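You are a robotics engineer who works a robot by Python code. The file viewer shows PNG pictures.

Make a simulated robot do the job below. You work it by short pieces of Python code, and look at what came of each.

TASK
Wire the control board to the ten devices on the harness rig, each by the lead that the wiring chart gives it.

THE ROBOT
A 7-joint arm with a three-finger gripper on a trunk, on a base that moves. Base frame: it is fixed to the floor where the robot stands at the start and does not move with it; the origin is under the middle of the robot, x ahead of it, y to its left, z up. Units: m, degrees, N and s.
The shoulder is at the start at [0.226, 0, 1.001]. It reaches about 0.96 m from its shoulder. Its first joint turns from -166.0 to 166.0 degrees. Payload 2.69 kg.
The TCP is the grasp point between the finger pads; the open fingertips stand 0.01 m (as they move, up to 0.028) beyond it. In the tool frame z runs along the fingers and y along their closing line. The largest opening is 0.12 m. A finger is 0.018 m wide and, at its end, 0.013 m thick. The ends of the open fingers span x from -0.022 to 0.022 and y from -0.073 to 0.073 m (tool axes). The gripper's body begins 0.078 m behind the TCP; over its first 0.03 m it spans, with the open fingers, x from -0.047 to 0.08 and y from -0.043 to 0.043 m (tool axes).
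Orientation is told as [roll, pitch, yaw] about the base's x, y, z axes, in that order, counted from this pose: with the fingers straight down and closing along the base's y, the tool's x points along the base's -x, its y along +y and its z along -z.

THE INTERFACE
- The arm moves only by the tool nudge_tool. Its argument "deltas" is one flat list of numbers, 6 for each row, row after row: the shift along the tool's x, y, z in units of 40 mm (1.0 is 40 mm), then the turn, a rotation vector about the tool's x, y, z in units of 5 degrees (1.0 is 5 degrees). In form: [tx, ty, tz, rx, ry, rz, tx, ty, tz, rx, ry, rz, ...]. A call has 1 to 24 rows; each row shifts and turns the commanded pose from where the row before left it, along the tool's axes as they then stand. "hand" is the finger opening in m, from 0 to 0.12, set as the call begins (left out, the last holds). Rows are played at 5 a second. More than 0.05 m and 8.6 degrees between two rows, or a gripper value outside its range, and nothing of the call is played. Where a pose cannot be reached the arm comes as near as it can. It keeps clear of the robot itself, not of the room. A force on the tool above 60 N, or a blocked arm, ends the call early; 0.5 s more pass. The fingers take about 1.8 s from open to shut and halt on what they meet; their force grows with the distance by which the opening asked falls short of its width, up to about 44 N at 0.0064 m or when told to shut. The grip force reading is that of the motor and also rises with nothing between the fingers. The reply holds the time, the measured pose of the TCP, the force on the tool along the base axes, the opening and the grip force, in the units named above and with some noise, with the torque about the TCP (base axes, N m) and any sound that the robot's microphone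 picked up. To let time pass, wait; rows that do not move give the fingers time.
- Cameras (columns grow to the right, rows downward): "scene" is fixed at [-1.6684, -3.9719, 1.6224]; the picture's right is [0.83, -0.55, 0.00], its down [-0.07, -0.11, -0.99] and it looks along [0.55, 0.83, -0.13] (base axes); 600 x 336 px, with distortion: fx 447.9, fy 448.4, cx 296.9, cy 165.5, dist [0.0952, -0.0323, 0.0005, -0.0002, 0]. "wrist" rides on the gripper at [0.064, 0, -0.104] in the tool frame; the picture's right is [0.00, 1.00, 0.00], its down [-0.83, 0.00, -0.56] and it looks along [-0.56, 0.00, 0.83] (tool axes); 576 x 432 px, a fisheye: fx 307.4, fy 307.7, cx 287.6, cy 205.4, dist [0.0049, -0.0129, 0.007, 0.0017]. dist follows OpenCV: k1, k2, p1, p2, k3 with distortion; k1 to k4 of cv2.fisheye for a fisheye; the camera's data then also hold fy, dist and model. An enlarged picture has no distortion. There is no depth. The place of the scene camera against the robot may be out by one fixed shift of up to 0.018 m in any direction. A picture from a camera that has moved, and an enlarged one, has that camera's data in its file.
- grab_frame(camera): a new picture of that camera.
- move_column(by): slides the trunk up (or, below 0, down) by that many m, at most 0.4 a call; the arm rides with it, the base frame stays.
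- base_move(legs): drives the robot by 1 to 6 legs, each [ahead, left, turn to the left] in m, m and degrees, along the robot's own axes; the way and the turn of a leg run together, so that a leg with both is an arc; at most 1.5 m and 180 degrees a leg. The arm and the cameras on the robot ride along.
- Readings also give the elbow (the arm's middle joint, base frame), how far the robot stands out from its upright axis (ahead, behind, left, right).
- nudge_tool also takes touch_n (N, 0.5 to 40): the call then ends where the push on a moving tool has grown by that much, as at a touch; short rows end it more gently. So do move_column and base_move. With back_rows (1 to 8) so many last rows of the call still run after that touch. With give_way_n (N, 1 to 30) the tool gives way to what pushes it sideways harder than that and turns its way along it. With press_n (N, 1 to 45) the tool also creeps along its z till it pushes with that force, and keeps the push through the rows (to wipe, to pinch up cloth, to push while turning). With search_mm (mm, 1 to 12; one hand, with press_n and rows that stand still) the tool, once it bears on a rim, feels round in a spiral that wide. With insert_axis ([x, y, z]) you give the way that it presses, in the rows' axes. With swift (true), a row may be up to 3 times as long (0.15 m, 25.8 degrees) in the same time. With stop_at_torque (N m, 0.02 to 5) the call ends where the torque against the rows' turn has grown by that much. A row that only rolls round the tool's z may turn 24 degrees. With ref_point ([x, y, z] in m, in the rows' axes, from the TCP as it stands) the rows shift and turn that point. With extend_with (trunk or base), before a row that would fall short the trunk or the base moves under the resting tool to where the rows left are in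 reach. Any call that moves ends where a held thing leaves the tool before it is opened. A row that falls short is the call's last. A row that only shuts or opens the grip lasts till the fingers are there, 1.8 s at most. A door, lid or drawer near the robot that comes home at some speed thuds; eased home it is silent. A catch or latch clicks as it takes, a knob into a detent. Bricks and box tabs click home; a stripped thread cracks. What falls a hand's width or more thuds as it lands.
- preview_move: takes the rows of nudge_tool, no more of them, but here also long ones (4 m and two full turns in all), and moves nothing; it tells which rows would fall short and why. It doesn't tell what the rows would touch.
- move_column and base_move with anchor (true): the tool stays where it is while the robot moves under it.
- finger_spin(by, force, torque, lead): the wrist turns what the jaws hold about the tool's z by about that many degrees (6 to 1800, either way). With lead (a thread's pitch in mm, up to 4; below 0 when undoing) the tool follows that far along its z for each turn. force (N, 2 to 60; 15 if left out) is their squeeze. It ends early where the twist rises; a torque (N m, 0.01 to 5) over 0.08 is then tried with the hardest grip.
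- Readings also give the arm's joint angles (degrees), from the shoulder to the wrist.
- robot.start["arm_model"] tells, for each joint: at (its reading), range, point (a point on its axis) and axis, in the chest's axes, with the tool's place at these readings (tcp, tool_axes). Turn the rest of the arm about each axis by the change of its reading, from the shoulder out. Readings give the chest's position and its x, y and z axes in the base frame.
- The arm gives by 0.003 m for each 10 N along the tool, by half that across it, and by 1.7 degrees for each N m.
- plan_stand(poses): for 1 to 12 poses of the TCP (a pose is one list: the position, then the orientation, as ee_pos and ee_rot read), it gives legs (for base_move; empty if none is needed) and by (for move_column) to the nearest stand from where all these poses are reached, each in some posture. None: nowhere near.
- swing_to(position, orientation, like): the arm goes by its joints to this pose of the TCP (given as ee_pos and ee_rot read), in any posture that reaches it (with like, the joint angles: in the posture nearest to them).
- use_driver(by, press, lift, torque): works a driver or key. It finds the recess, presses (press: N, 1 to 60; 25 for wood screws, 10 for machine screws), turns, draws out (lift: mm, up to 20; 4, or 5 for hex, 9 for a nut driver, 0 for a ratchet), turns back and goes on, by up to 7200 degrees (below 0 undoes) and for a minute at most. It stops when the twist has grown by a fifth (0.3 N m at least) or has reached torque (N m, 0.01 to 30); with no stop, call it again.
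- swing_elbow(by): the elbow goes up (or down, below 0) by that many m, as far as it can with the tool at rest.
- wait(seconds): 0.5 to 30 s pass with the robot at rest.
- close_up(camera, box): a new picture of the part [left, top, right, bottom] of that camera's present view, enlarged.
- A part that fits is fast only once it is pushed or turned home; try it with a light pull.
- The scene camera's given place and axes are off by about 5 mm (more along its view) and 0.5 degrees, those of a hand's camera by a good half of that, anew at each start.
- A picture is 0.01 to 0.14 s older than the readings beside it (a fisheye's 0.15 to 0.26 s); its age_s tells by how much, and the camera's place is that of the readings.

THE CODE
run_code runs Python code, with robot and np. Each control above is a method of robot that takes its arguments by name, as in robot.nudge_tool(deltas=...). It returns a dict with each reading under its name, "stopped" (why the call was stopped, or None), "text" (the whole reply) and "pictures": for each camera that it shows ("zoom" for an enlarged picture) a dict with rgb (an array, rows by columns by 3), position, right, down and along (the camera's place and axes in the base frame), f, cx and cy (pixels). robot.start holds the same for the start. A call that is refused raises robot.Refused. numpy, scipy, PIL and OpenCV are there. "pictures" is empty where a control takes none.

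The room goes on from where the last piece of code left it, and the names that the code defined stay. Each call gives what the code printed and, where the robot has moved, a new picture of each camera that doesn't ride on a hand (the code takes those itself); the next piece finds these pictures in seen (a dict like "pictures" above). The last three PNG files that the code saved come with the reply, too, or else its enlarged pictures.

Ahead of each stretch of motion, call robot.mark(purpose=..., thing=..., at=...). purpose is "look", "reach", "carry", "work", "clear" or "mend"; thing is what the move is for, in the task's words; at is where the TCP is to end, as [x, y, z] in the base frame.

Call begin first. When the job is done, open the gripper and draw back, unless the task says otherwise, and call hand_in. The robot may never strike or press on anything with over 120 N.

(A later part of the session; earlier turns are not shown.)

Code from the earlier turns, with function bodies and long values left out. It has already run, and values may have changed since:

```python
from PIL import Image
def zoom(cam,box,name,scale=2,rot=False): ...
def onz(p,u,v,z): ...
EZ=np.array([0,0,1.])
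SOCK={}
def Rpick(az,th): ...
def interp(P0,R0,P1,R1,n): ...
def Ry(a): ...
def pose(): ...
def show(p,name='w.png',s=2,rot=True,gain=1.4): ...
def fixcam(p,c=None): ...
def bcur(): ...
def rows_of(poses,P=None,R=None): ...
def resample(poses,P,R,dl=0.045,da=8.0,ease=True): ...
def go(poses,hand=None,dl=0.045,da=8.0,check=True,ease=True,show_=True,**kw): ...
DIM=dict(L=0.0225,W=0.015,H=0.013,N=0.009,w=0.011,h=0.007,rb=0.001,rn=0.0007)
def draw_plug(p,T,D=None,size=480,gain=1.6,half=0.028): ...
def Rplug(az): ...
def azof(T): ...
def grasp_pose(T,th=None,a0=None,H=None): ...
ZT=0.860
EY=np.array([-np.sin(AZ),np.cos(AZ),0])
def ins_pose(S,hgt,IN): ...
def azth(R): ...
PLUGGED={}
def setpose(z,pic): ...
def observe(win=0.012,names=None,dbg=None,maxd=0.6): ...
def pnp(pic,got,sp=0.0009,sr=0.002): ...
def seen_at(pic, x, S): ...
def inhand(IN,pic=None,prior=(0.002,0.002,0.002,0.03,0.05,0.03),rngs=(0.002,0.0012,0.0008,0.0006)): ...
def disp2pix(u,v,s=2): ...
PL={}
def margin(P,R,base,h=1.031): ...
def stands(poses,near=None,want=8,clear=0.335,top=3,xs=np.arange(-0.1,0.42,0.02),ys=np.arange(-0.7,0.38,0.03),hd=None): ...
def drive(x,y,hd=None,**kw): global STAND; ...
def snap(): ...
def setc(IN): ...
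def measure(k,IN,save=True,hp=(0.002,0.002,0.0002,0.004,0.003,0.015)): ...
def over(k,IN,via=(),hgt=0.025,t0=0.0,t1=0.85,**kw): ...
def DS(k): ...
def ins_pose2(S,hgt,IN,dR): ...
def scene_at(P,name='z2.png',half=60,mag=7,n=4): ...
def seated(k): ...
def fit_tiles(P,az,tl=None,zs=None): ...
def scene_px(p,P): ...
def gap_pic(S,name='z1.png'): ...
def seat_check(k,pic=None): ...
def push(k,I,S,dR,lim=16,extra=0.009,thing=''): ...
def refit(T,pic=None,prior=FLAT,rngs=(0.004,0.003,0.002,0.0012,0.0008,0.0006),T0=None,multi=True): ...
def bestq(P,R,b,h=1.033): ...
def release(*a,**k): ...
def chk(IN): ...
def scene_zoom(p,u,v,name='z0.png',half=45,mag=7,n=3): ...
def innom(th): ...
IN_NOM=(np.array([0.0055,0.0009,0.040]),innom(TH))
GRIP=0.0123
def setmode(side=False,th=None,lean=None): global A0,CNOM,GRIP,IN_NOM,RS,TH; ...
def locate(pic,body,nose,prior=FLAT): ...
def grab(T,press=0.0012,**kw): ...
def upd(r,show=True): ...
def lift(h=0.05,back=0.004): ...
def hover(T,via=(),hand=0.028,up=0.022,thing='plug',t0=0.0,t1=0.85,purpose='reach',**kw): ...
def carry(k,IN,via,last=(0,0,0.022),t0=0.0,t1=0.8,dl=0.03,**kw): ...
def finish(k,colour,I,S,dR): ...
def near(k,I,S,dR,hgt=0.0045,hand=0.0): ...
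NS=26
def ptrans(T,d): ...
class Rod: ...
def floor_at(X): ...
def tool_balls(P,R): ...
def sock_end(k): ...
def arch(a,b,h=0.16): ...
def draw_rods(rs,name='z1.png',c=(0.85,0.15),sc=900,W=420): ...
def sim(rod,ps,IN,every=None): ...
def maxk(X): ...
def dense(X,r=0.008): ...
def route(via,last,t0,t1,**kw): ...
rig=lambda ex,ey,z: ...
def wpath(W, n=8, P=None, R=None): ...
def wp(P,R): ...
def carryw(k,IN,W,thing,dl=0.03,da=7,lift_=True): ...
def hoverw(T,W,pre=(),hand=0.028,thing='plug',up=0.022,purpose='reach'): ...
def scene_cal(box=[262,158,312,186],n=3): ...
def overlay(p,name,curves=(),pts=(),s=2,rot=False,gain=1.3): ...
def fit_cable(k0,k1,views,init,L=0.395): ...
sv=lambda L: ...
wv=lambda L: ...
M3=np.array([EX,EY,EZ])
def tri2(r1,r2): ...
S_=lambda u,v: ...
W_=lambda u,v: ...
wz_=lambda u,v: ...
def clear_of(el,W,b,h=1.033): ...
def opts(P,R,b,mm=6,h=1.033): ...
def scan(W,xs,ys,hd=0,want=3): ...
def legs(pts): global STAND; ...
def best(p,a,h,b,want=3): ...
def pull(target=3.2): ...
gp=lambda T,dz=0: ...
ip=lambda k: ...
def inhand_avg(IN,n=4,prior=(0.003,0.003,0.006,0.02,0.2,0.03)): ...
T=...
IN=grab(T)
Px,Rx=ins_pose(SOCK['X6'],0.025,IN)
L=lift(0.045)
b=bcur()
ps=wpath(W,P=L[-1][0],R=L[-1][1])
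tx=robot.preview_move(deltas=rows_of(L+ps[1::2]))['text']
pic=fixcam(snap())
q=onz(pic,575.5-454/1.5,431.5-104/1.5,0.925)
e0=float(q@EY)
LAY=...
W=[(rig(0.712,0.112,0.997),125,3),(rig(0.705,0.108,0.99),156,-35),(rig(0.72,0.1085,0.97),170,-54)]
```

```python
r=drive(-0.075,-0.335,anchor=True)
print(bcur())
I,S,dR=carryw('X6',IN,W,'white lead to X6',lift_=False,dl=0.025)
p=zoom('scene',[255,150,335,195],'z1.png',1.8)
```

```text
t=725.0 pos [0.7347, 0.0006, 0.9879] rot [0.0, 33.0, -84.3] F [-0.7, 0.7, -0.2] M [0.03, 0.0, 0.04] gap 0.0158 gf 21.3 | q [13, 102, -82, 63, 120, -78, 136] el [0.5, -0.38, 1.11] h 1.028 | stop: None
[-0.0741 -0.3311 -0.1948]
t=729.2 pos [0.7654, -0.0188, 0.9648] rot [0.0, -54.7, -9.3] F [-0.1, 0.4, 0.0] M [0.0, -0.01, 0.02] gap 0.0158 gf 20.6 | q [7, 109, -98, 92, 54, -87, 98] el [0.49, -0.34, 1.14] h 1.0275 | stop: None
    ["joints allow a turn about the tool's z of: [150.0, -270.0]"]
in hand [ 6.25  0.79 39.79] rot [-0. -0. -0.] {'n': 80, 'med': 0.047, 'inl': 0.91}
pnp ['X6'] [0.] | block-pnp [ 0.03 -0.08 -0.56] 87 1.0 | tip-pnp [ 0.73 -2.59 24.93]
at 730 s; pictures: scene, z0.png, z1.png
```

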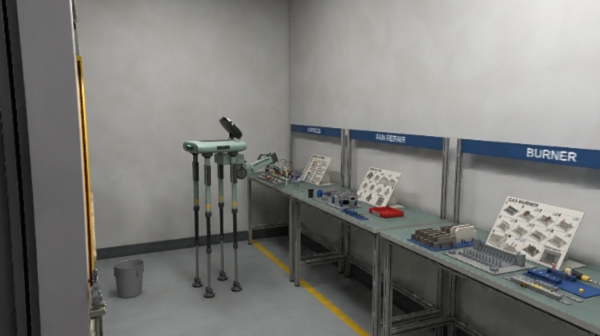

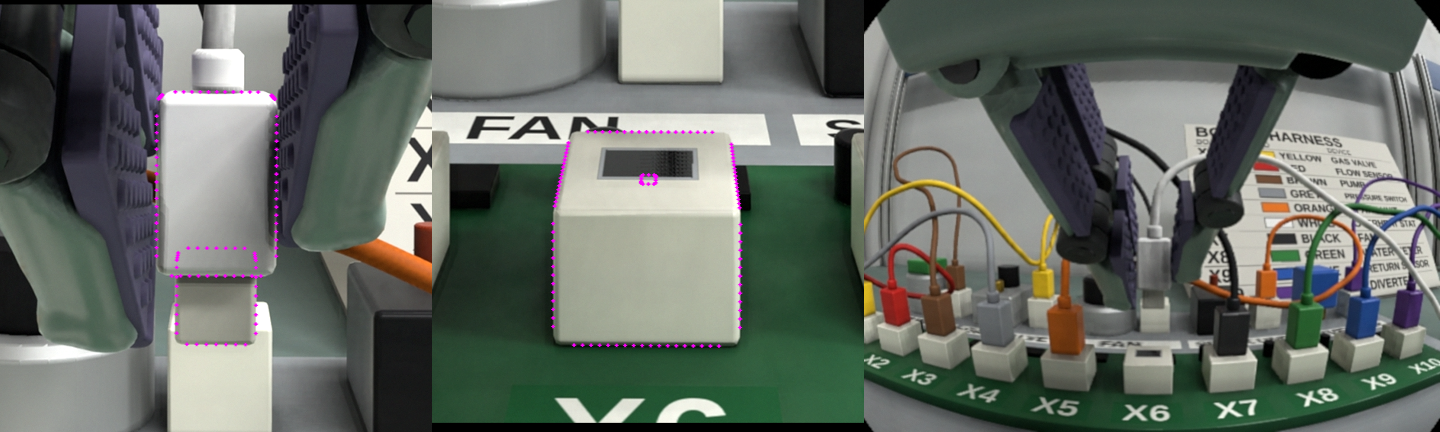

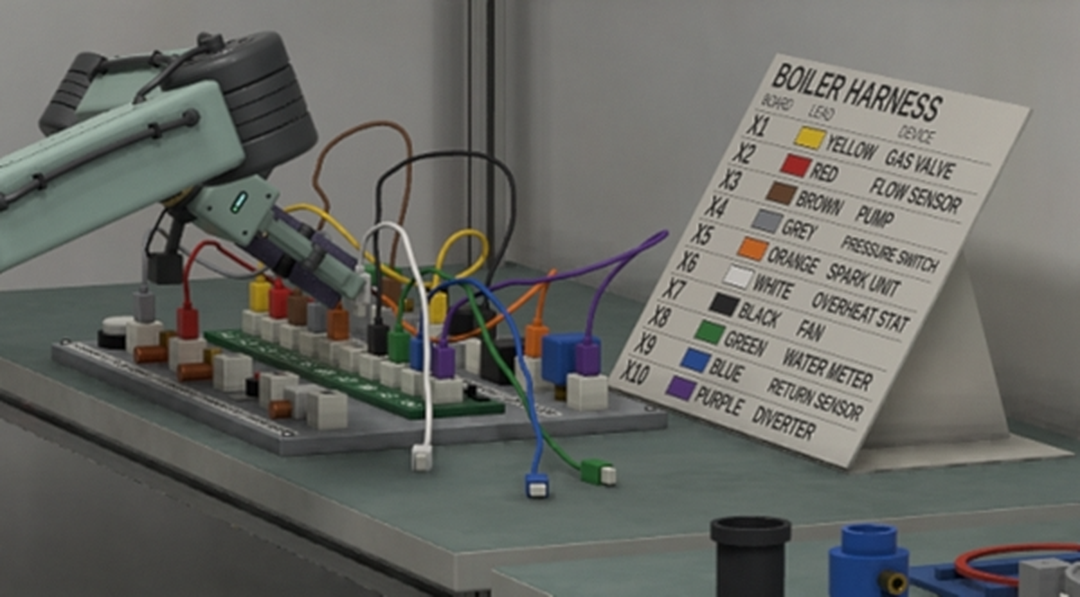

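```python
def enter(k,I,S,dR,thing):
    Pc,Rc=pose();P1,R1=ins_pose2(S,0.0015,I,dR)
    robot.mark(purpose='work',thing=thing,at=(P1-0.0115*EZ).tolist())
    r=upd(robot.nudge_tool(deltas=rows_of(interp(Pc,Rc,P1,R1,2)+interp(P1,R1,P1-0.0075*EZ,R1,6)),touch_n=5))
    d=P1[2]-0.0015-r['ee_pos'][2];print('depth %.1f'%(d*1e3))
    return d
def home(k,colour,S,d):
    Pn,Rn=pose();L=0.0185-d
    r=upd(robot.nudge_tool(deltas=rows_of(interp(Pn,Rn,Pn-L*EZ,Rn,int(L/0.0014)+1))+[0.]*12,touch_n=15))
    print('depth %.1f'%((d+Pn[2]-r['ee_pos'][2])*1e3));Image.fromarray(gap_pic(S)).resize((400,400)).save('z1.png')
    ok='snap' in r['text']
    if ok: PLUGGED[k]=colour;f=pull();assert f>1.5
    return ok
def finish2(k,colour,I,S,dR):
    I,S,dR=near(k,I,S,dR)
    d=enter(k,I,S,dR,'%s plug into %s'%(colour,k))
    if d<0.0028:
        Image.fromarray(gap_pic(S)).resize((700,700)).save('z1.png');print('ON THE RIM');return False,I,S,dR
    return home(k,colour,S,d),I,S,dR
ok,I,S,dR=finish2('X6','white',I,S,dR);print(ok)
```

```text
in hand [ 6.26  0.93 39.75] rot [ 0.   0.  -0.4] {'n': 80, 'med': 0.044, 'inl': 0.95}
pnp ['X6'] [0.01] | block-pnp [ 0.12 -0.19 -0.47] 86 1.0 | tip-pnp [-0.49  1.02  5.56]
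t=733.7 pos [0.7643, -0.0164, 0.9337] rot [-0.7, -54.9, -8.9] F [-2.5, -1.0, -1.0] M [-0.07, 0.07, -0.05] gap 0.0158 gf 43.9 | q [6, 107, -100, 92, 52, -86, 100] el [0.5, -0.33, 1.13] h 1.0269 | stop: stopped in row 8: the force on the tool changed by as much as was asked; the commanded pose now lies on the row's line, as far along as the tool got
    ["joints allow a turn about the tool's z of: [140.0, -280.0]", "stopped in row 8: the force on the tool changed by as much as was asked; the commanded pose now lies on the row's line, as far along as the tool got"]
depth 4.8
t=736.3 pos [0.7637, -0.015, 0.9273] rot [-0.4, -55.6, -9.0] F [-0.9, -0.1, 7.8] M [-0.06, -0.21, 0.02] gap 0.0158 gf 43.8 | q [6, 106, -101, 93, 50, -86, 101] el [0.5, -0.33, 1.12] h 1.0278 | stop: None
    ['mean force: [-0.95, -0.21, 9.01]', "joints allow a turn about the tool's z of: [140.0, -280.0]", 'heard: snap']
depth 11.2
pull -1.8 N after 6.1 mm []
pull 1.5 N after 1.8 mm []
pull 4.5 N after 0.6 mm []
True
at 740 s; pictures: scene, z0.png, z1.png
```

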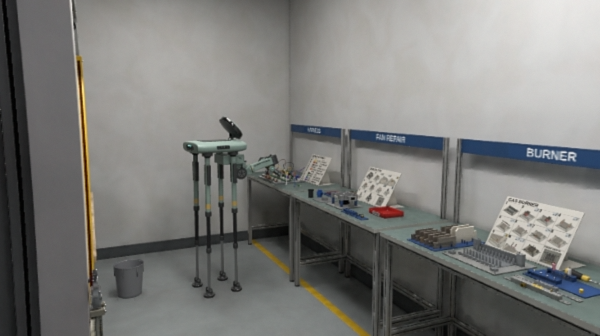

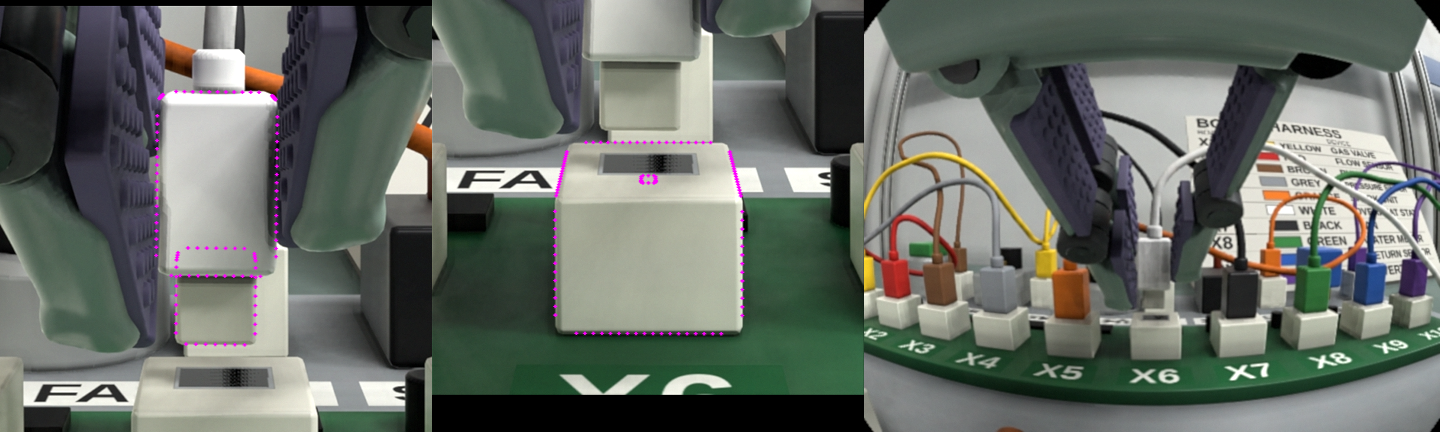

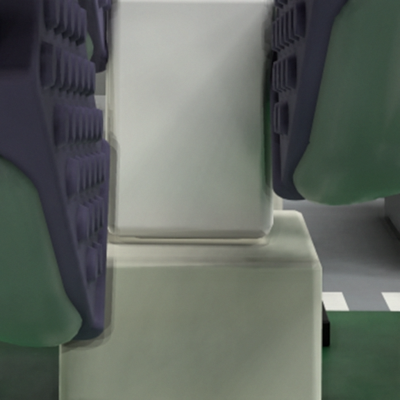

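```python
P1,R1=release(hand=0.0215)
r=go([(P1,R1)],dl=0.03,show_=False)
try:
    a=seat_check('X6');Image.fromarray(a).save('z1.png')
except Exception as e: print(e)
robot.mark(purpose='reach',thing='blue lead, second plug',at=rig(0.745,-0.31,0.895).tolist())
W=[(rig(0.67,0.08,1.0),172,-50),(rig(0.665,-0.08,1.04),198,-25),(rig(0.73,-0.275,1.01),238,8)]
ps=wpath(W);b=bcur();print([(lambda t:t[1] if t else None)(best(P_,*azth(R_),b,0)) for P_,R_ in ps[1::3]])
r=go(ps,hand=0.028)
pic=fixcam(snap());show(pic)
```

```text
X6 plug-block mm [-0.38  0.14 -0.32] tilt [ 0.7  1.  -0.1] 0.94 0.96
[15, 16, 16, 19, 18, 17, 12, 10]
t=745.6 pos [0.6746, -0.3896, 1.0104] rot [0.0, 7.9, 58.2] F [0.4, 0.5, 0.0] M [-0.02, 0.02, 0.02] gap 0.028 gf 0.1 | q [48, 110, -80, 84, 107, -109, -19] el [0.4, -0.56, 1.16] h 1.0265 | stop: None
    ["joints allow a turn about the tool's z of: [190.0, -150.0]"]
at 746 s; pictures: scene, z1.png, w.png
```

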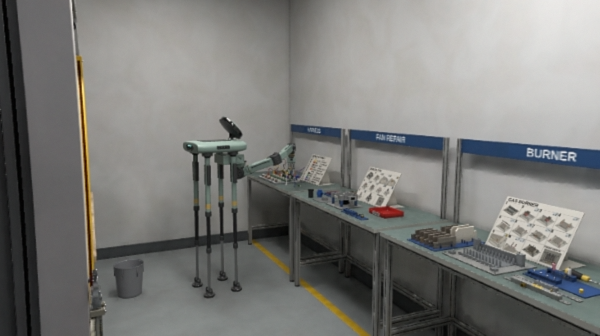

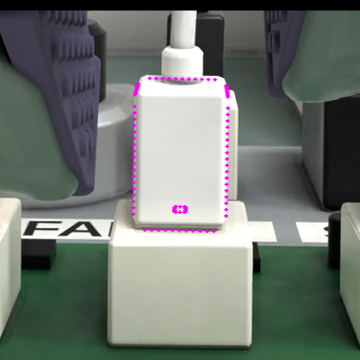

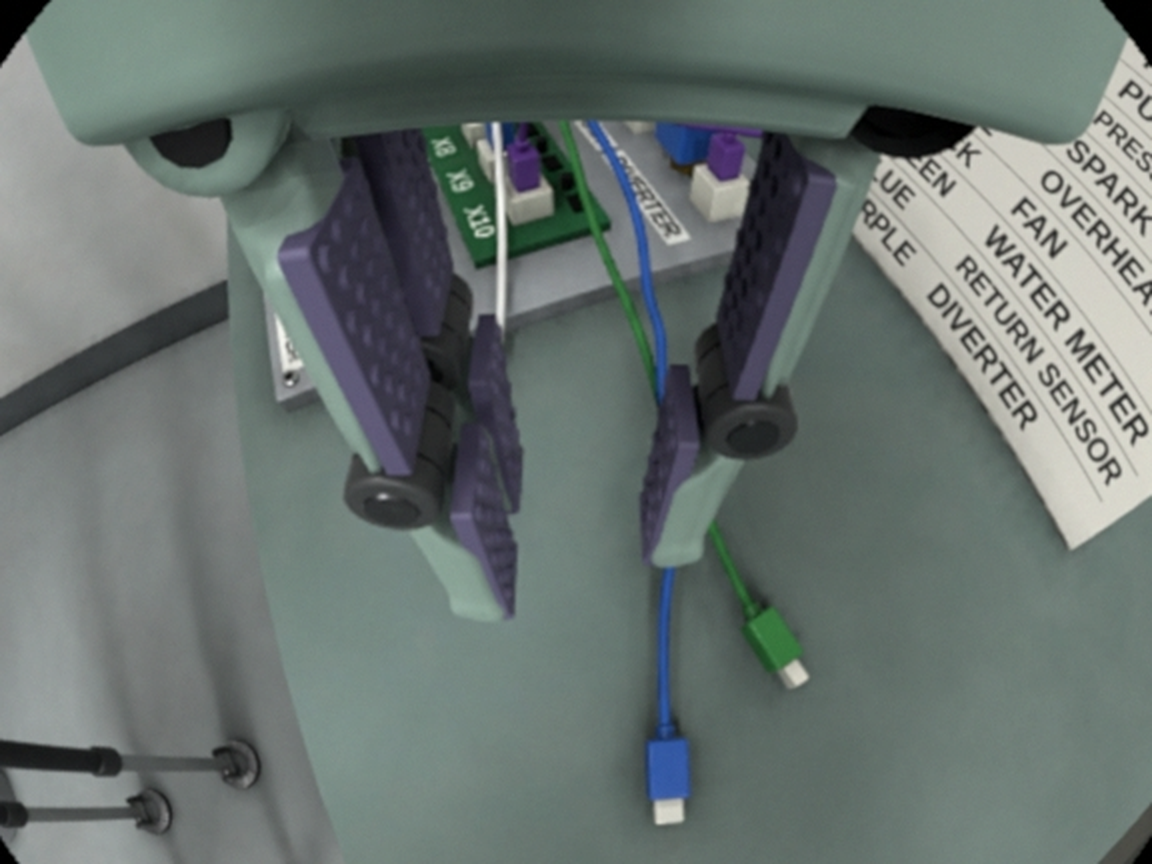

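```python
T,z,info=locate(pic,(668,768),(669,810));print(M3@T[0])
Tg,z2,info=locate(pic,(773,640),(794,674));PL['green2']=Tg
Image.fromarray(np.hstack([draw_plug(z,T,size=400),draw_plug(z2,Tg,size=400)])).save('z0.png')
Pg,Rg=grasp_pose(T);b=bcur();a=azof(T)%360
Pr,Rr=ins_pose(SOCK['return'],0.025,IN_NOM)
A=sock_end('X9');B=(T[0]-0.024*T[1][:,0],T[1]);t=np.linspace(0,1,NS+1)[:,None]
bl=Rod(A[0]+(B[0]-A[0])*t+0.06*np.sin(np.pi*t**0.6)*EZ,A,B,tw0=-100);bl.relax(600);print('twist',np.degrees(bl.th))
WR=[(rig(0.725,-0.26,1.0),230,10),(rig(0.665,-0.14,1.06),205,-25),(rig(0.635,0.0,1.06),182,-47),(rig(0.64,0.09,1.01),172,-54)]
ps=[(Pg+0.045*EZ,Rg)];ps+=wpath(WR+[wp(Pr,Rr),wp(Pr-0.035*EZ,Rr)],P=ps[0][0],R=Rg)
print(best(Pg,a,35,b,0),[(lambda t:t[1] if t else None)(best(P_,*azth(R_),b,0)) for P_,R_ in ps[0::3]])
rod,out=sim(bl,resample(ps,Pg,Rg,0.008,4,False),IN_NOM);print([(round(np.degrees(o[1])),round(maxk(o[0])*1e3)) for o in out[::6]])
n=len(out);ims=[draw_rods([(out[i][2],'green'),(out[i][0],'blue')],None,W=330,sc=650,c=(0.72,-0.15)) for i in(n//3,2*n//3,n-1)]
Image.fromarray(np.vstack([np.array(i) for i in ims])).save('z1.png')
```

```text
plug [ 0.6629 -0.4731  0.8672] az -120.5 tilt [-0.1 -0.3] {'n': 116, 'med': 0.039, 'inl': 1.0}
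[ 0.7312 -0.3587  0.8672]
plug [ 0.7348 -0.4553  0.8676] az -91.6 tilt [ 0.1 -0. ] {'n': 124, 'med': 0.069, 'inl': 0.85}
twist -75.35191915340741
(-0.01, 7, -60) [4, 4, 8, 8, 11, 16, 16, 19, 20, 19, 19, 13, 14, 10, 10, 13, 16]
[(-74, 53), (-64, 69), (-55, 81), (-65, 73), (-81, 70), (-99, 69), (-113, 66), (-130, 62), (-151, 60), (-179, 61), (-208, 63), (-237, 66), (-259, 67), (-267, 68)]
at 746 s; pictures: z0.png, z1.png
```

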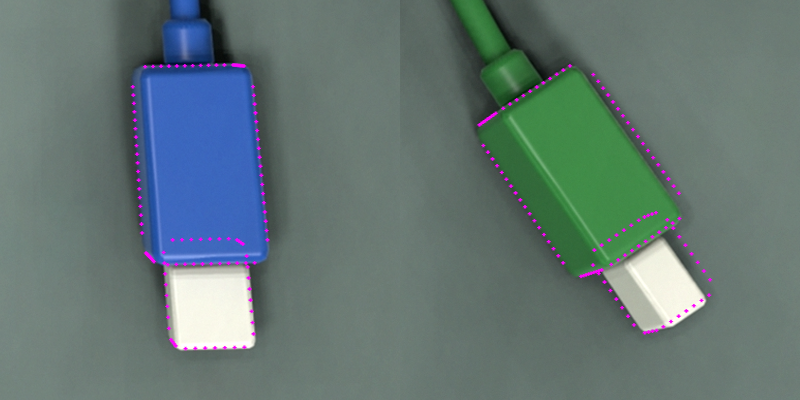

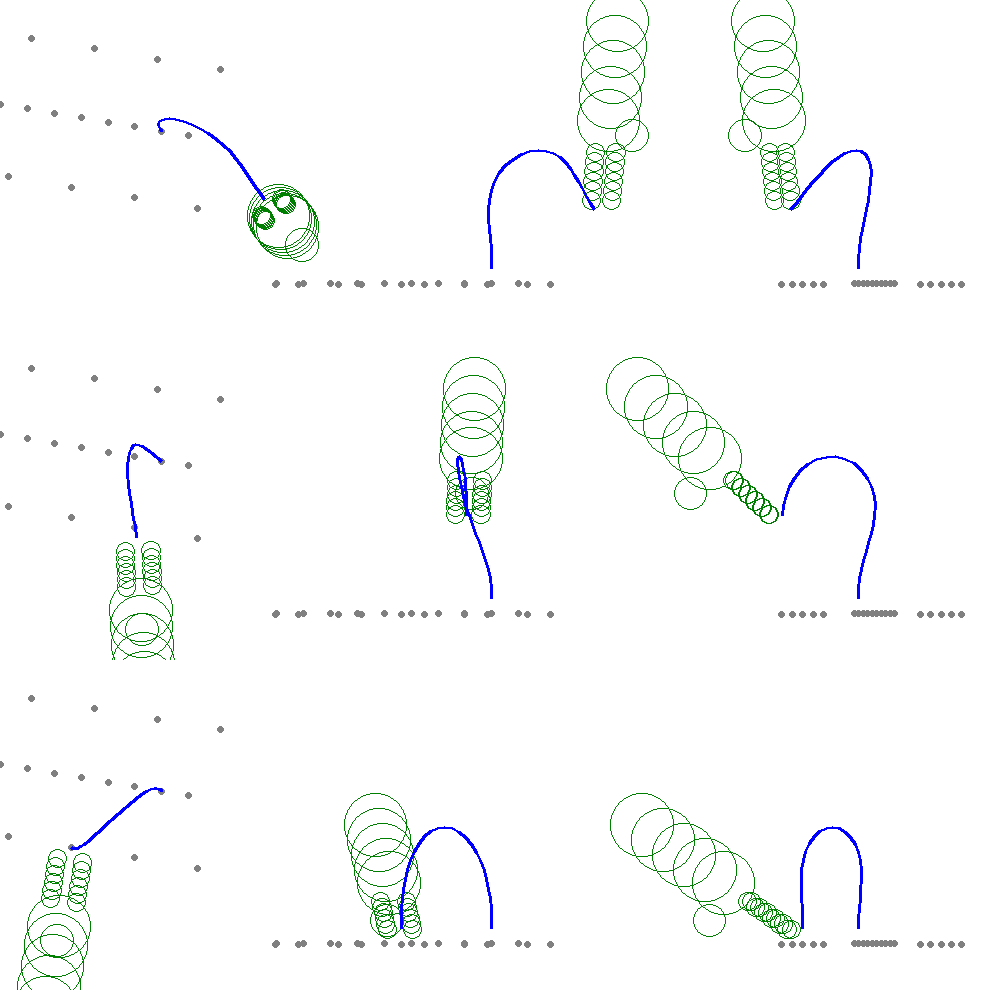

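```python
T=hoverw(T,[],thing='blue lead, second plug')
IN=grab(T)
```

```text
t=747.0 pos [0.6785, -0.4483, 0.9168] rot [-0.1, 35.0, 59.2] F [0.3, 0.4, -0.6] M [-0.02, 0.04, -0.06] gap 0.028 gf 0.1 | q [39, 110, -102, 79, 97, -115, -25] el [0.44, -0.52, 1.14] h 1.0271 | stop: None
    ["joints allow a turn about the tool's z of: [200.0, -140.0]"]
plug [ 0.6624 -0.4722  0.8664] az -120.4 tilt [-0.1 -0.2] {'n': 113, 'med': 0.021, 'inl': 1.0}
touch dz -1.1 stopped in row 12: t
t=751.6 pos [0.6776, -0.4503, 0.8951] rot [-0.1, 35.4, 59.3] F [0.4, -0.2, 3.0] M [-0.05, 0.0, -0.02] gap 0.0159 gf 20.7 | q [38, 111, -107, 80, 100, -111, -25] el [0.44, -0.52, 1.15] h 1.0276 | stop: None
    ['mean force: [0.08, 0.06, 2.15]', "joints allow a turn about the tool's z of: [200.0, -140.0]"]
plug [ 0.6637 -0.4721  0.8668] az -120.6 tilt [ 0.1 -0.2] {'n': 79, 'med': 0.022, 'inl': 1.0}
in hand a,b,c [ 25.67  -0.92 -28.51] nom [ 27.9  -0.9 -29.1] rot [-0.3  0.3  0.1]
at 752 s; pictures: scene, z0.png, z2.png
```

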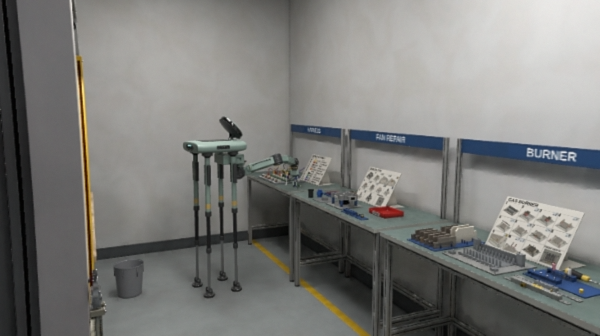

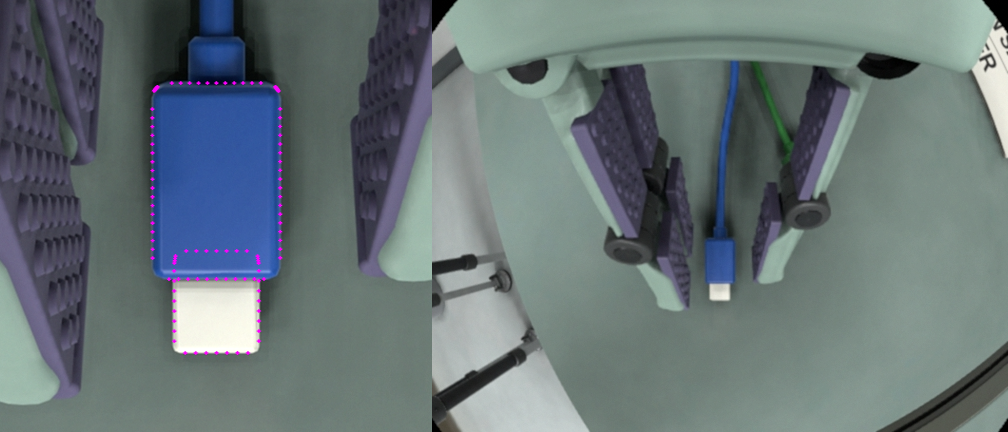

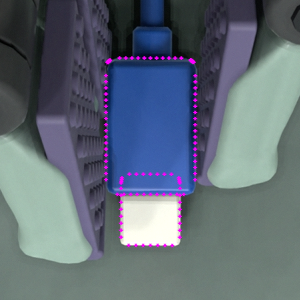

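```python
WR=[(rig(0.725,-0.26,1.0),230,8),(rig(0.665,-0.14,1.06),205,-25),(rig(0.635,0.0,1.06),182,-47),(rig(0.64,0.09,1.01),172,-54)]
I,S,dR=carryw('return',IN,WR,'blue lead to the return sensor')
p=zoom('scene',[255,150,335,195],'z1.png',1.8)
```

```text
t=757.9 pos [0.655, -0.0002, 0.9609] rot [0.9, -54.8, -9.9] F [0.6, 0.3, 0.4] M [-0.03, 0.0, 0.0] gap 0.0159 gf 20.9 | q [5, 109, -94, 107, 56, -100, 109] el [0.49, -0.33, 1.14] h 1.0271 | stop: None
    ["joints allow a turn about the tool's z of: [80.0, -280.0]"]
in hand [ 4.5   0.95 38.58] rot [ 0.   0.  -0.1] {'n': 80, 'med': 0.034, 'inl': 0.96}
pnp ['return', 'over'] [0.01 0.02] | block-pnp [ 0.01 -0.11 -0.37] 87 1.0 | tip-pnp [-2.08  1.56 25.23]
at 758 s; pictures: scene, z0.png, z1.png
```

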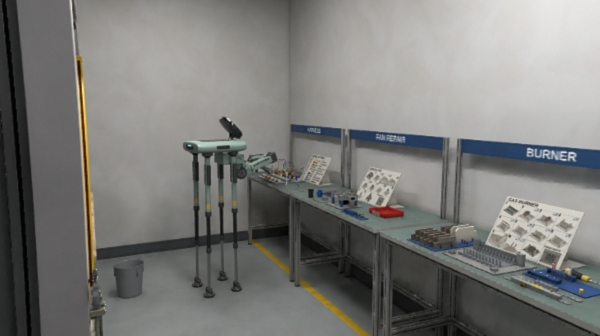

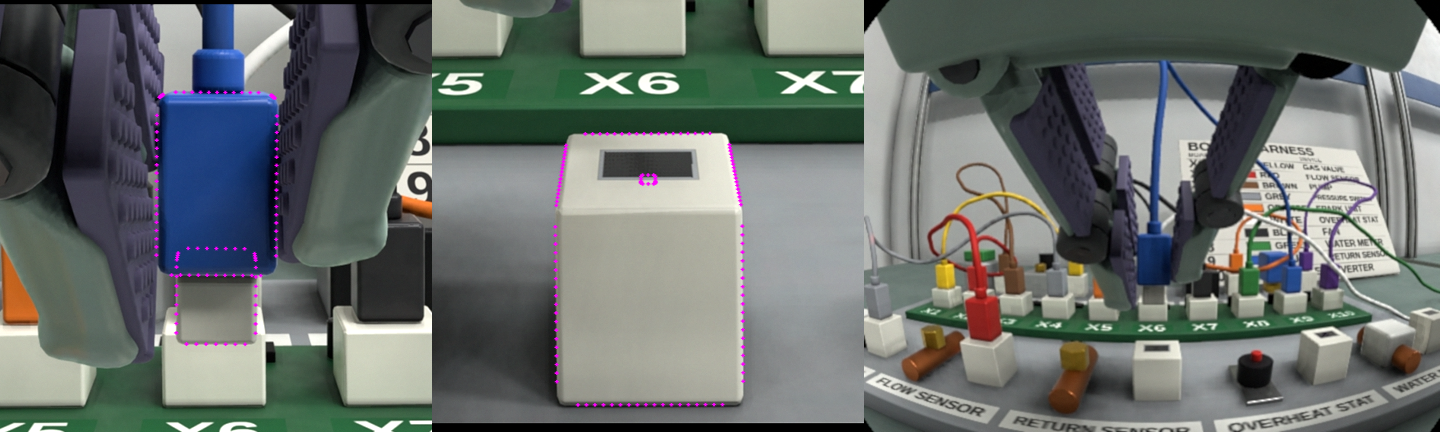

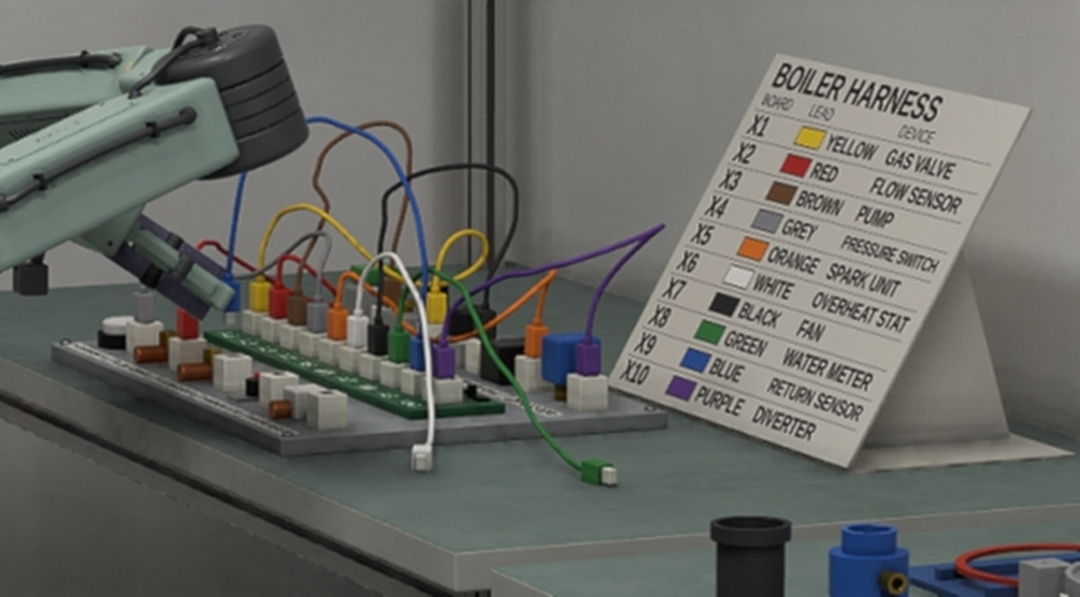

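```python
ok,I,S,dR=finish2('return','blue',I,S,dR);print(ok)
```

```text
in hand [ 4.48  0.91 38.55] rot [ 0.  -0.   0.2] {'n': 79, 'med': 0.03, 'inl': 0.9}
pnp ['return', 'over'] [0.01 0.01] | block-pnp [ 0.35 -0.14 -0.32] 74 1.0 | tip-pnp [ 0.1  -1.05  4.85]
t=763.0 pos [0.6576, -0.0009, 0.932] rot [-0.1, -55.5, -9.2] F [1.9, -0.1, 3.6] M [-0.01, -0.2, -0.01] gap 0.0159 gf 43.9 | q [4, 107, -97, 108, 53, -99, 111] el [0.5, -0.33, 1.13] h 1.027 | stop: None
    ["joints allow a turn about the tool's z of: [80.0, -290.0]"]
depth 3.4
t=766.0 pos [0.658, -0.0008, 0.9258] rot [-0.1, -56.1, -9.4] F [-2.7, -0.9, 2.2] M [-0.06, 0.02, -0.08] gap 0.0159 gf 43.3 | q [4, 106, -98, 108, 51, -100, 112] el [0.5, -0.32, 1.12] h 1.0269 | stop: stopped in row 12: the force on the tool changed by as much as was asked; the commanded pose now lies on the row's line, as far along as the tool got
    ["joints allow a turn about the tool's z of: [80.0, -290.0]", 'heard: snap', "stopped in row 12: the force on the tool changed by as much as was asked; the commanded pose now lies on the row's line, as far along as the tool got"]
depth 9.6
pull 0.1 N after 1.9 mm []
pull 3.4 N after 1.1 mm []
True
at 769 s; pictures: scene, z0.png, z1.png
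```

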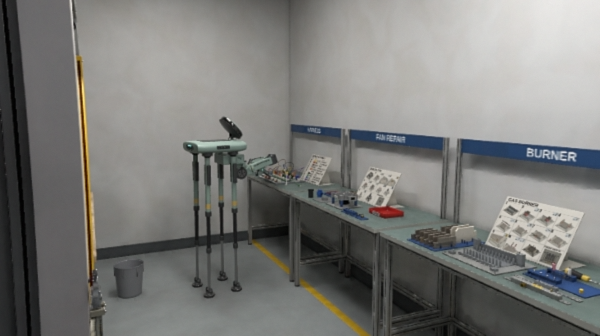

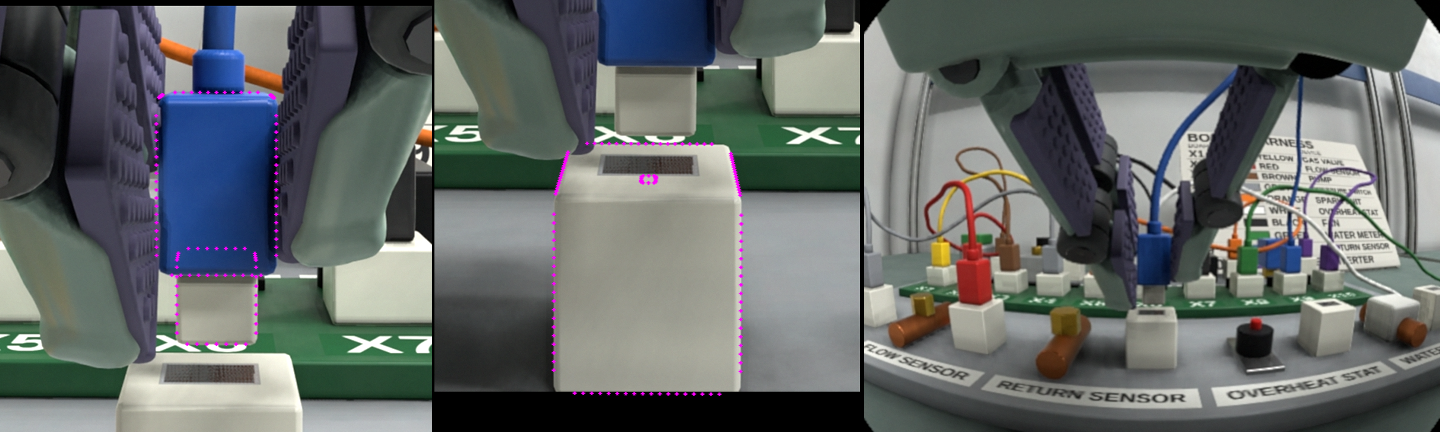

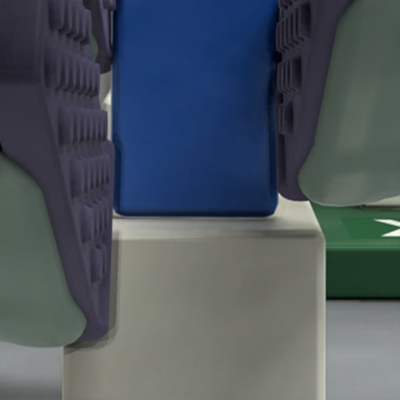

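```python
P1,R1=release(hand=0.0215)
r=go([(P1,R1)],dl=0.03,show_=False)
a=seat_check('return');Image.fromarray(a).save('z1.png')
robot.mark(purpose='reach',thing='white lead, second plug',at=rig(0.705,-0.20,0.895).tolist())
W=[(rig(0.59,0.07,0.99),174,-48),(rig(0.615,-0.05,1.025),202,-22),(rig(0.70,-0.175,1.0),240,8)]
ps=wpath(W);b=bcur();print([(lambda t:t[1] if t else None)(best(P_,*azth(R_),b,0)) for P_,R_ in ps[1::3]])
r=go(ps,hand=0.028)
pic=fixcam(snap());show(pic)
```

```text
return plug-block mm [ 0.07 -0.04 -0.63] tilt [-0.   0.2 -0.1] 1.0 0.92
[11, 11, 14, 20, 19, 18, 12, 11]
t=773.3 pos [0.6614, -0.2859, 1.0011] rot [-0.2, 7.8, 60.2] F [-0.2, -0.2, 0.5] M [0.01, -0.01, 0.03] gap 0.0278 gf 0.0 | q [38, 109, -79, 87, 108, -109, -8] el [0.44, -0.51, 1.15] h 1.0269 | stop: None
    ["joints allow a turn about the tool's z of: [180.0, -160.0]"]
at 773 s; pictures: scene, z1.png, w.png
```

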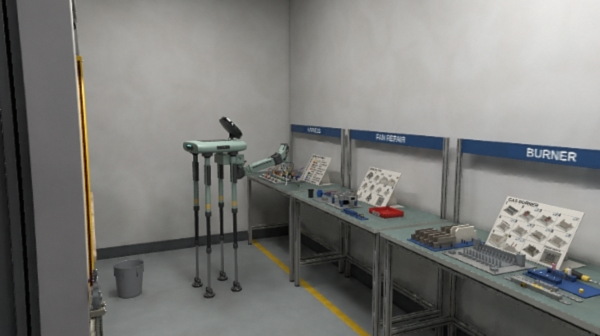

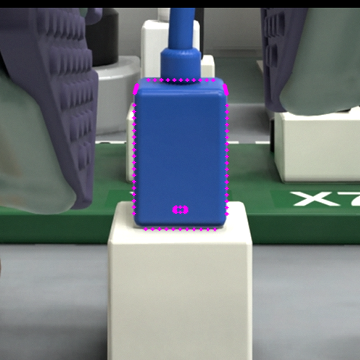

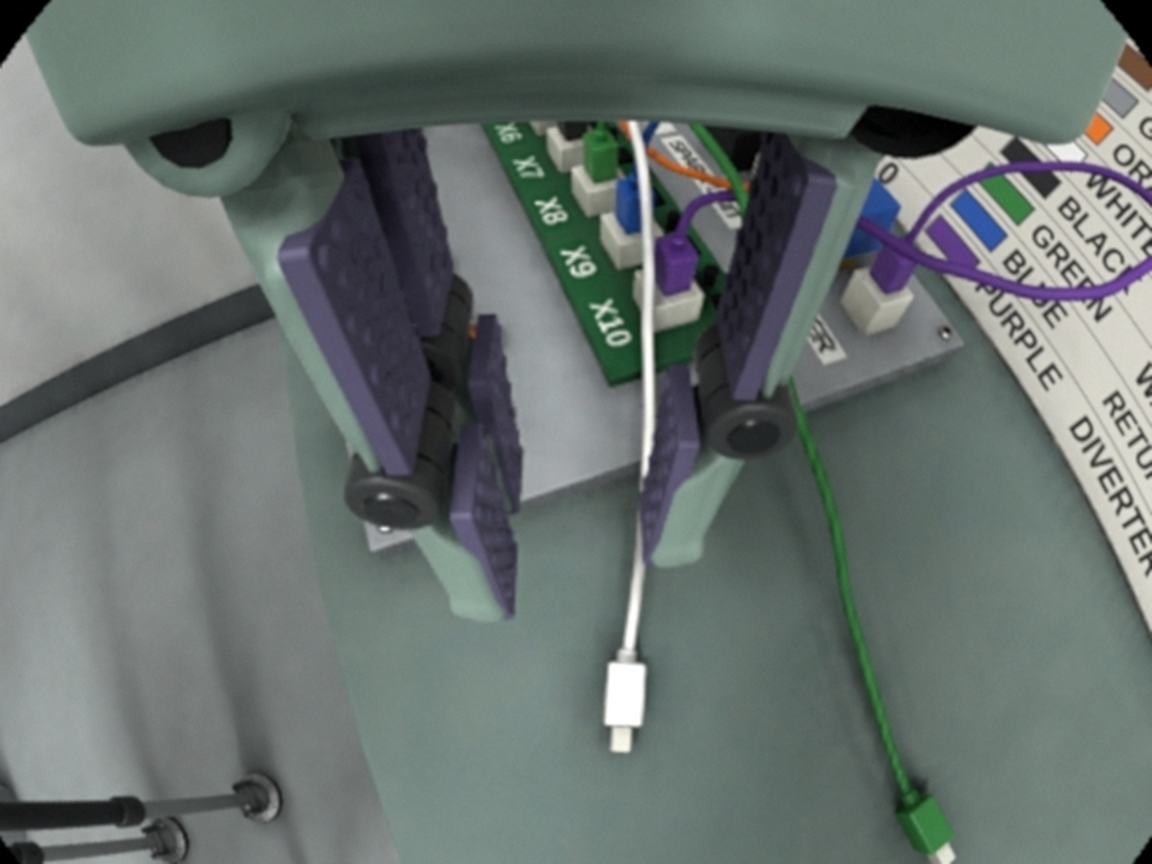

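```python
setmode(True);DIM['W']=0.0132;CNOM=-0.0272
print(GRIP,IN_NOM[0]@IN_NOM[1])
T,z,info=locate(pic,(625,692),(621,738));print(M3@T[0])
Tg,z2,info=locate(pic,(926,822),(944,856))
Image.fromarray(np.hstack([draw_plug(z,T,size=400),draw_plug(z2,Tg,size=400)])).save('z0.png')
Pg,Rg=grasp_pose(T);b=bcur();a=azof(T)%360
Po,Ro=ins_pose(SOCK['over'],0.025,IN_NOM);Pw,Rw=ins_pose(SOCK['water'],0.025,IN_NOM);print(M3@Po,azth(Ro))
mm=lambda p,a,h,b:(lambda o:max([t[1] for t in o]) if o else None)(opts(p,Rpick(a,h),b,-5))
for bb in[b,(0,-0.33,0),(-0.08,-0.2,0),(0,-0.2,0),(-0.15,-0.25,0),(-0.08,-0.1,0)]:
    print(bb,[mm(p,a_,h,bb) for p,a_,h in[(Pg+0.057*EZ,a,36),(Pg+0.022*EZ,a,40),(Pg,a,40),wp(Po,Ro),wp(Po-0.035*EZ,Ro),(grasp_pose(Tg)[0]+0.022*EZ,azof(Tg)%360,40),wp(Pw,Rw),wp(Pw-0.035*EZ,Rw)]])
print(DS('over'))
```

```text
TH 40.0 A0 -0.027 CNOM -0.0276
0.0093 [ 0.0287 -0.0009 -0.0276]
plug [ 0.6518 -0.3344  0.8684] az -124.0 tilt [-0.1 -1. ] {'n': 114, 'med': 0.06, 'inl': 0.83}
[ 0.6976 -0.2237  0.8684]
plug [ 0.7336 -0.4562  0.8688] az -92.5 tilt [ 0.5 -0.3] {'n': 111, 'med': 0.065, 'inl': 0.96}
[ 0.6784 -0.0203  0.9637] (np.float64(-99.3778441367562), np.float64(-50.00000000000001))
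[-0.0761 -0.3312 -0.1948] [3, 3, 5, 42, 41, 10, 40, 39]
(0, -0.33, 0) [1, 1, 3, 27, 26, 7, 25, 24]
(-0.08, -0.2, 0) [2, 5, 7, 42, 44, 11, 36, 37]
(0, -0.2, 0) [3, 3, 4, 29, 28, 9, 33, 32]
(-0.15, -0.25, 0) [6, 5, 7, 41, 44, 15, 37, 39]
(-0.08, -0.1, 0) [4, 6, 7, 35, 37, 17, 29, 31]
{'L': 0.026, 'W': 0.0241, 'H': 0.0241, 'N': -0.0016, 'w': 0.002, 'h': 0.002, 'rb': 0.0011, 'rn': 0.0001}
at 773 s; pictures: z0.png
```

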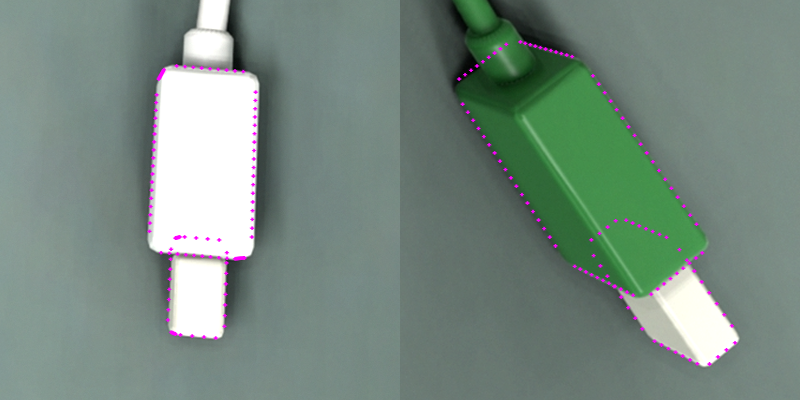

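```python
try:
    T=hoverw(T,[],thing='white lead, second plug',hand=0.026)
except AssertionError as e: print('!!',e)
pic=fixcam(snap())
T1,z1,i1=refit(T,pic);T2,z2,i2=refit(T1,pic,prior=[0.004,0.004,0.002,0.15,0.15,0.1])
Image.fromarray(np.hstack([draw_plug(z1,T1,size=500),draw_plug(z2,T2,size=500)])).save('z1.png')
p=zoom('scene',[275,160,315,183],'z2.png',1.6)
```

```text
t=774.9 pos [0.6683, -0.3101, 0.9174] rot [0.1, 40.4, 55.5] F [-0.5, 0.2, -0.5] M [-0.01, -0.01, -0.02] gap 0.0262 gf 0.0 | q [18, 116, -117, 72, 115, -115, -14] el [0.48, -0.4, 1.17] h 1.027 | stop: None
    ["joints allow a turn about the tool's z of: [190.0, -150.0]"]
plug [ 0.652  -0.3341  0.8691] az -124.5 tilt [0.1 0. ] {'n': 108, 'med': 0.066, 'inl': 0.67}
!! poor fit
plug [ 0.652  -0.3341  0.8692] az -124.5 tilt [ 0.1 -0.8] {'n': 108, 'med': 0.106, 'inl': 0.7}
plug [ 0.652  -0.3341  0.8703] az -124.4 tilt [2.7 0. ] {'n': 108, 'med': 0.108, 'inl': 0.76}
at 775 s; pictures: scene, z0.png, z1.png, z2.png
```

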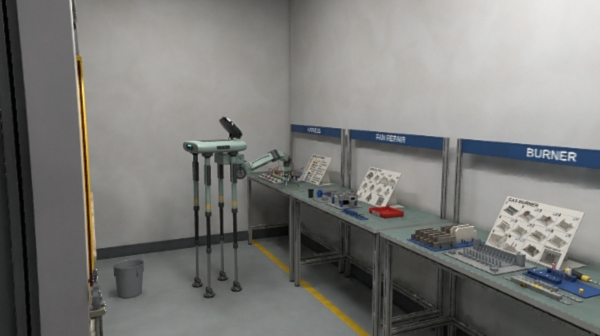

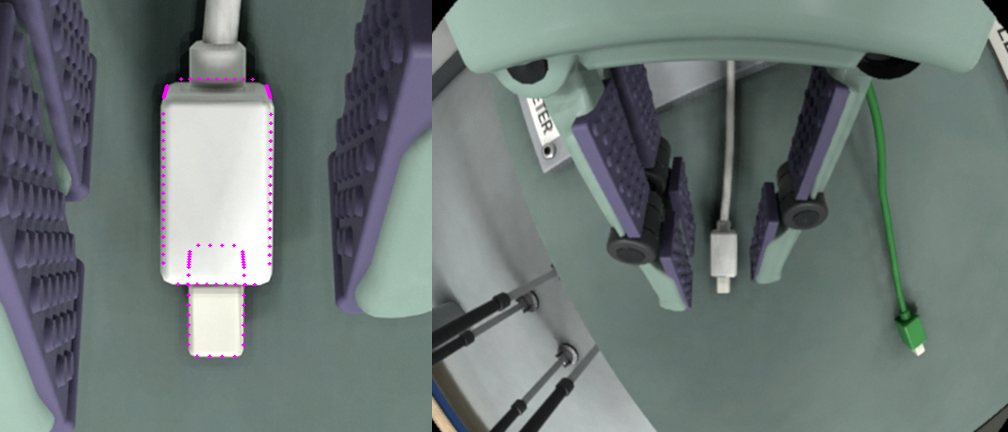

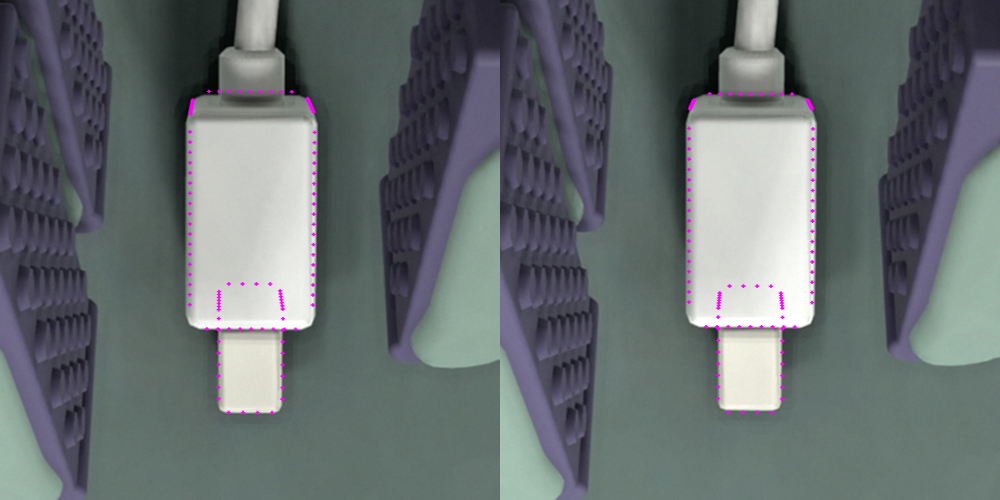

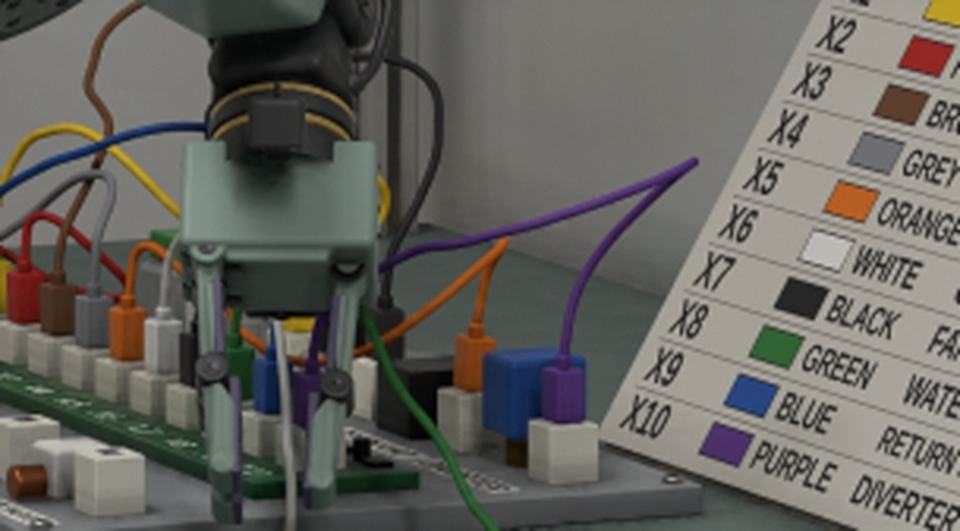

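```python
DIM['W']=0.0135;DIM['w']=0.0069
T,z1,i1=refit((np.r_[T1[0][:2],ZT+0.008],Rplug(azof(T1))),pic)
DIM['W']=0.0134
IN=grab(T)
```

```text
plug [ 0.6518 -0.3343  0.8685] az -124.5 tilt [0.4 0. ] {'n': 108, 'med': 0.072, 'inl': 0.99}
touch dz -1.2 stopped in row 12: t
t=779.5 pos [0.6691, -0.3116, 0.8943] rot [0.2, 39.9, 55.7] F [-0.4, 0.5, 4.0] M [0.03, 0.0, 0.0] gap 0.014 gf 26.9 | q [18, 114, -118, 73, 115, -112, -13] el [0.48, -0.41, 1.16] h 1.029 | stop: None
    ['mean force: [-0.38, 0.5, 2.15]', "joints allow a turn about the tool's z of: [190.0, -160.0]"]
plug [ 0.6529 -0.3338  0.868 ] az -124.5 tilt [ 0.4 -0.3] {'n': 72, 'med': 0.033, 'inl': 1.0}
in hand a,b,c [ 27.56  -0.74 -26.22] nom [ 28.7  -0.9 -27.6] rot [-0.1 -0.5 -0.1]
at 780 s; pictures: scene, z2.png
```

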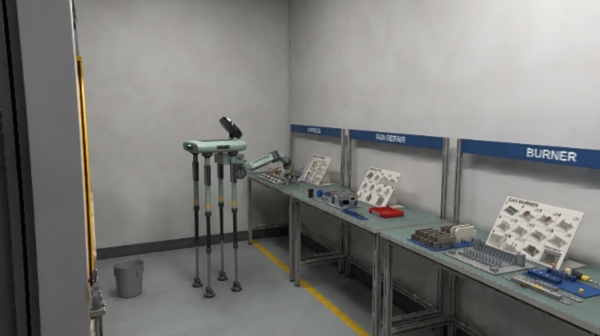

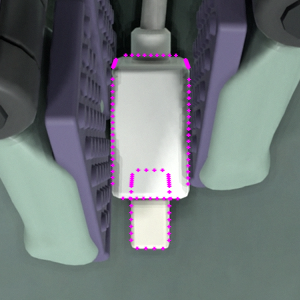

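```python
WO=[(rig(0.69,-0.16,0.99),244,12),(rig(0.68,-0.085,1.02),255,-28),(rig(0.678,-0.035,0.998),260,-47)]
I,S,dR=carryw('over',IN,WO,'white lead to the overheat stat')
p=zoom('scene',[255,150,335,195],'z1.png',1.8)
```

```text
t=784.7 pos [0.6666, -0.1314, 0.9626] rot [-0.2, -50.1, 81.0] F [0.9, 0.2, 0.9] M [0.02, 0.0, 0.01] gap 0.014 gf 26.8 | q [47, 82, -72, 105, 107, -64, -26] el [0.42, -0.57, 0.99] h 1.0346 | stop: None
    ["joints allow a turn about the tool's z of: [230.0, -150.0]"]
in hand [ 3.97  0.91 38.83] rot [-0.1 -0.  -0.6] {'n': 71, 'med': 0.046, 'inl': 0.92}
pnp ['over'] [0.01] | block-pnp [-0.27 -1.04  0.3 ] 89 1.0 | tip-pnp [-0.26 -1.17 25.07]
at 785 s; pictures: scene, z0.png, z1.png
```

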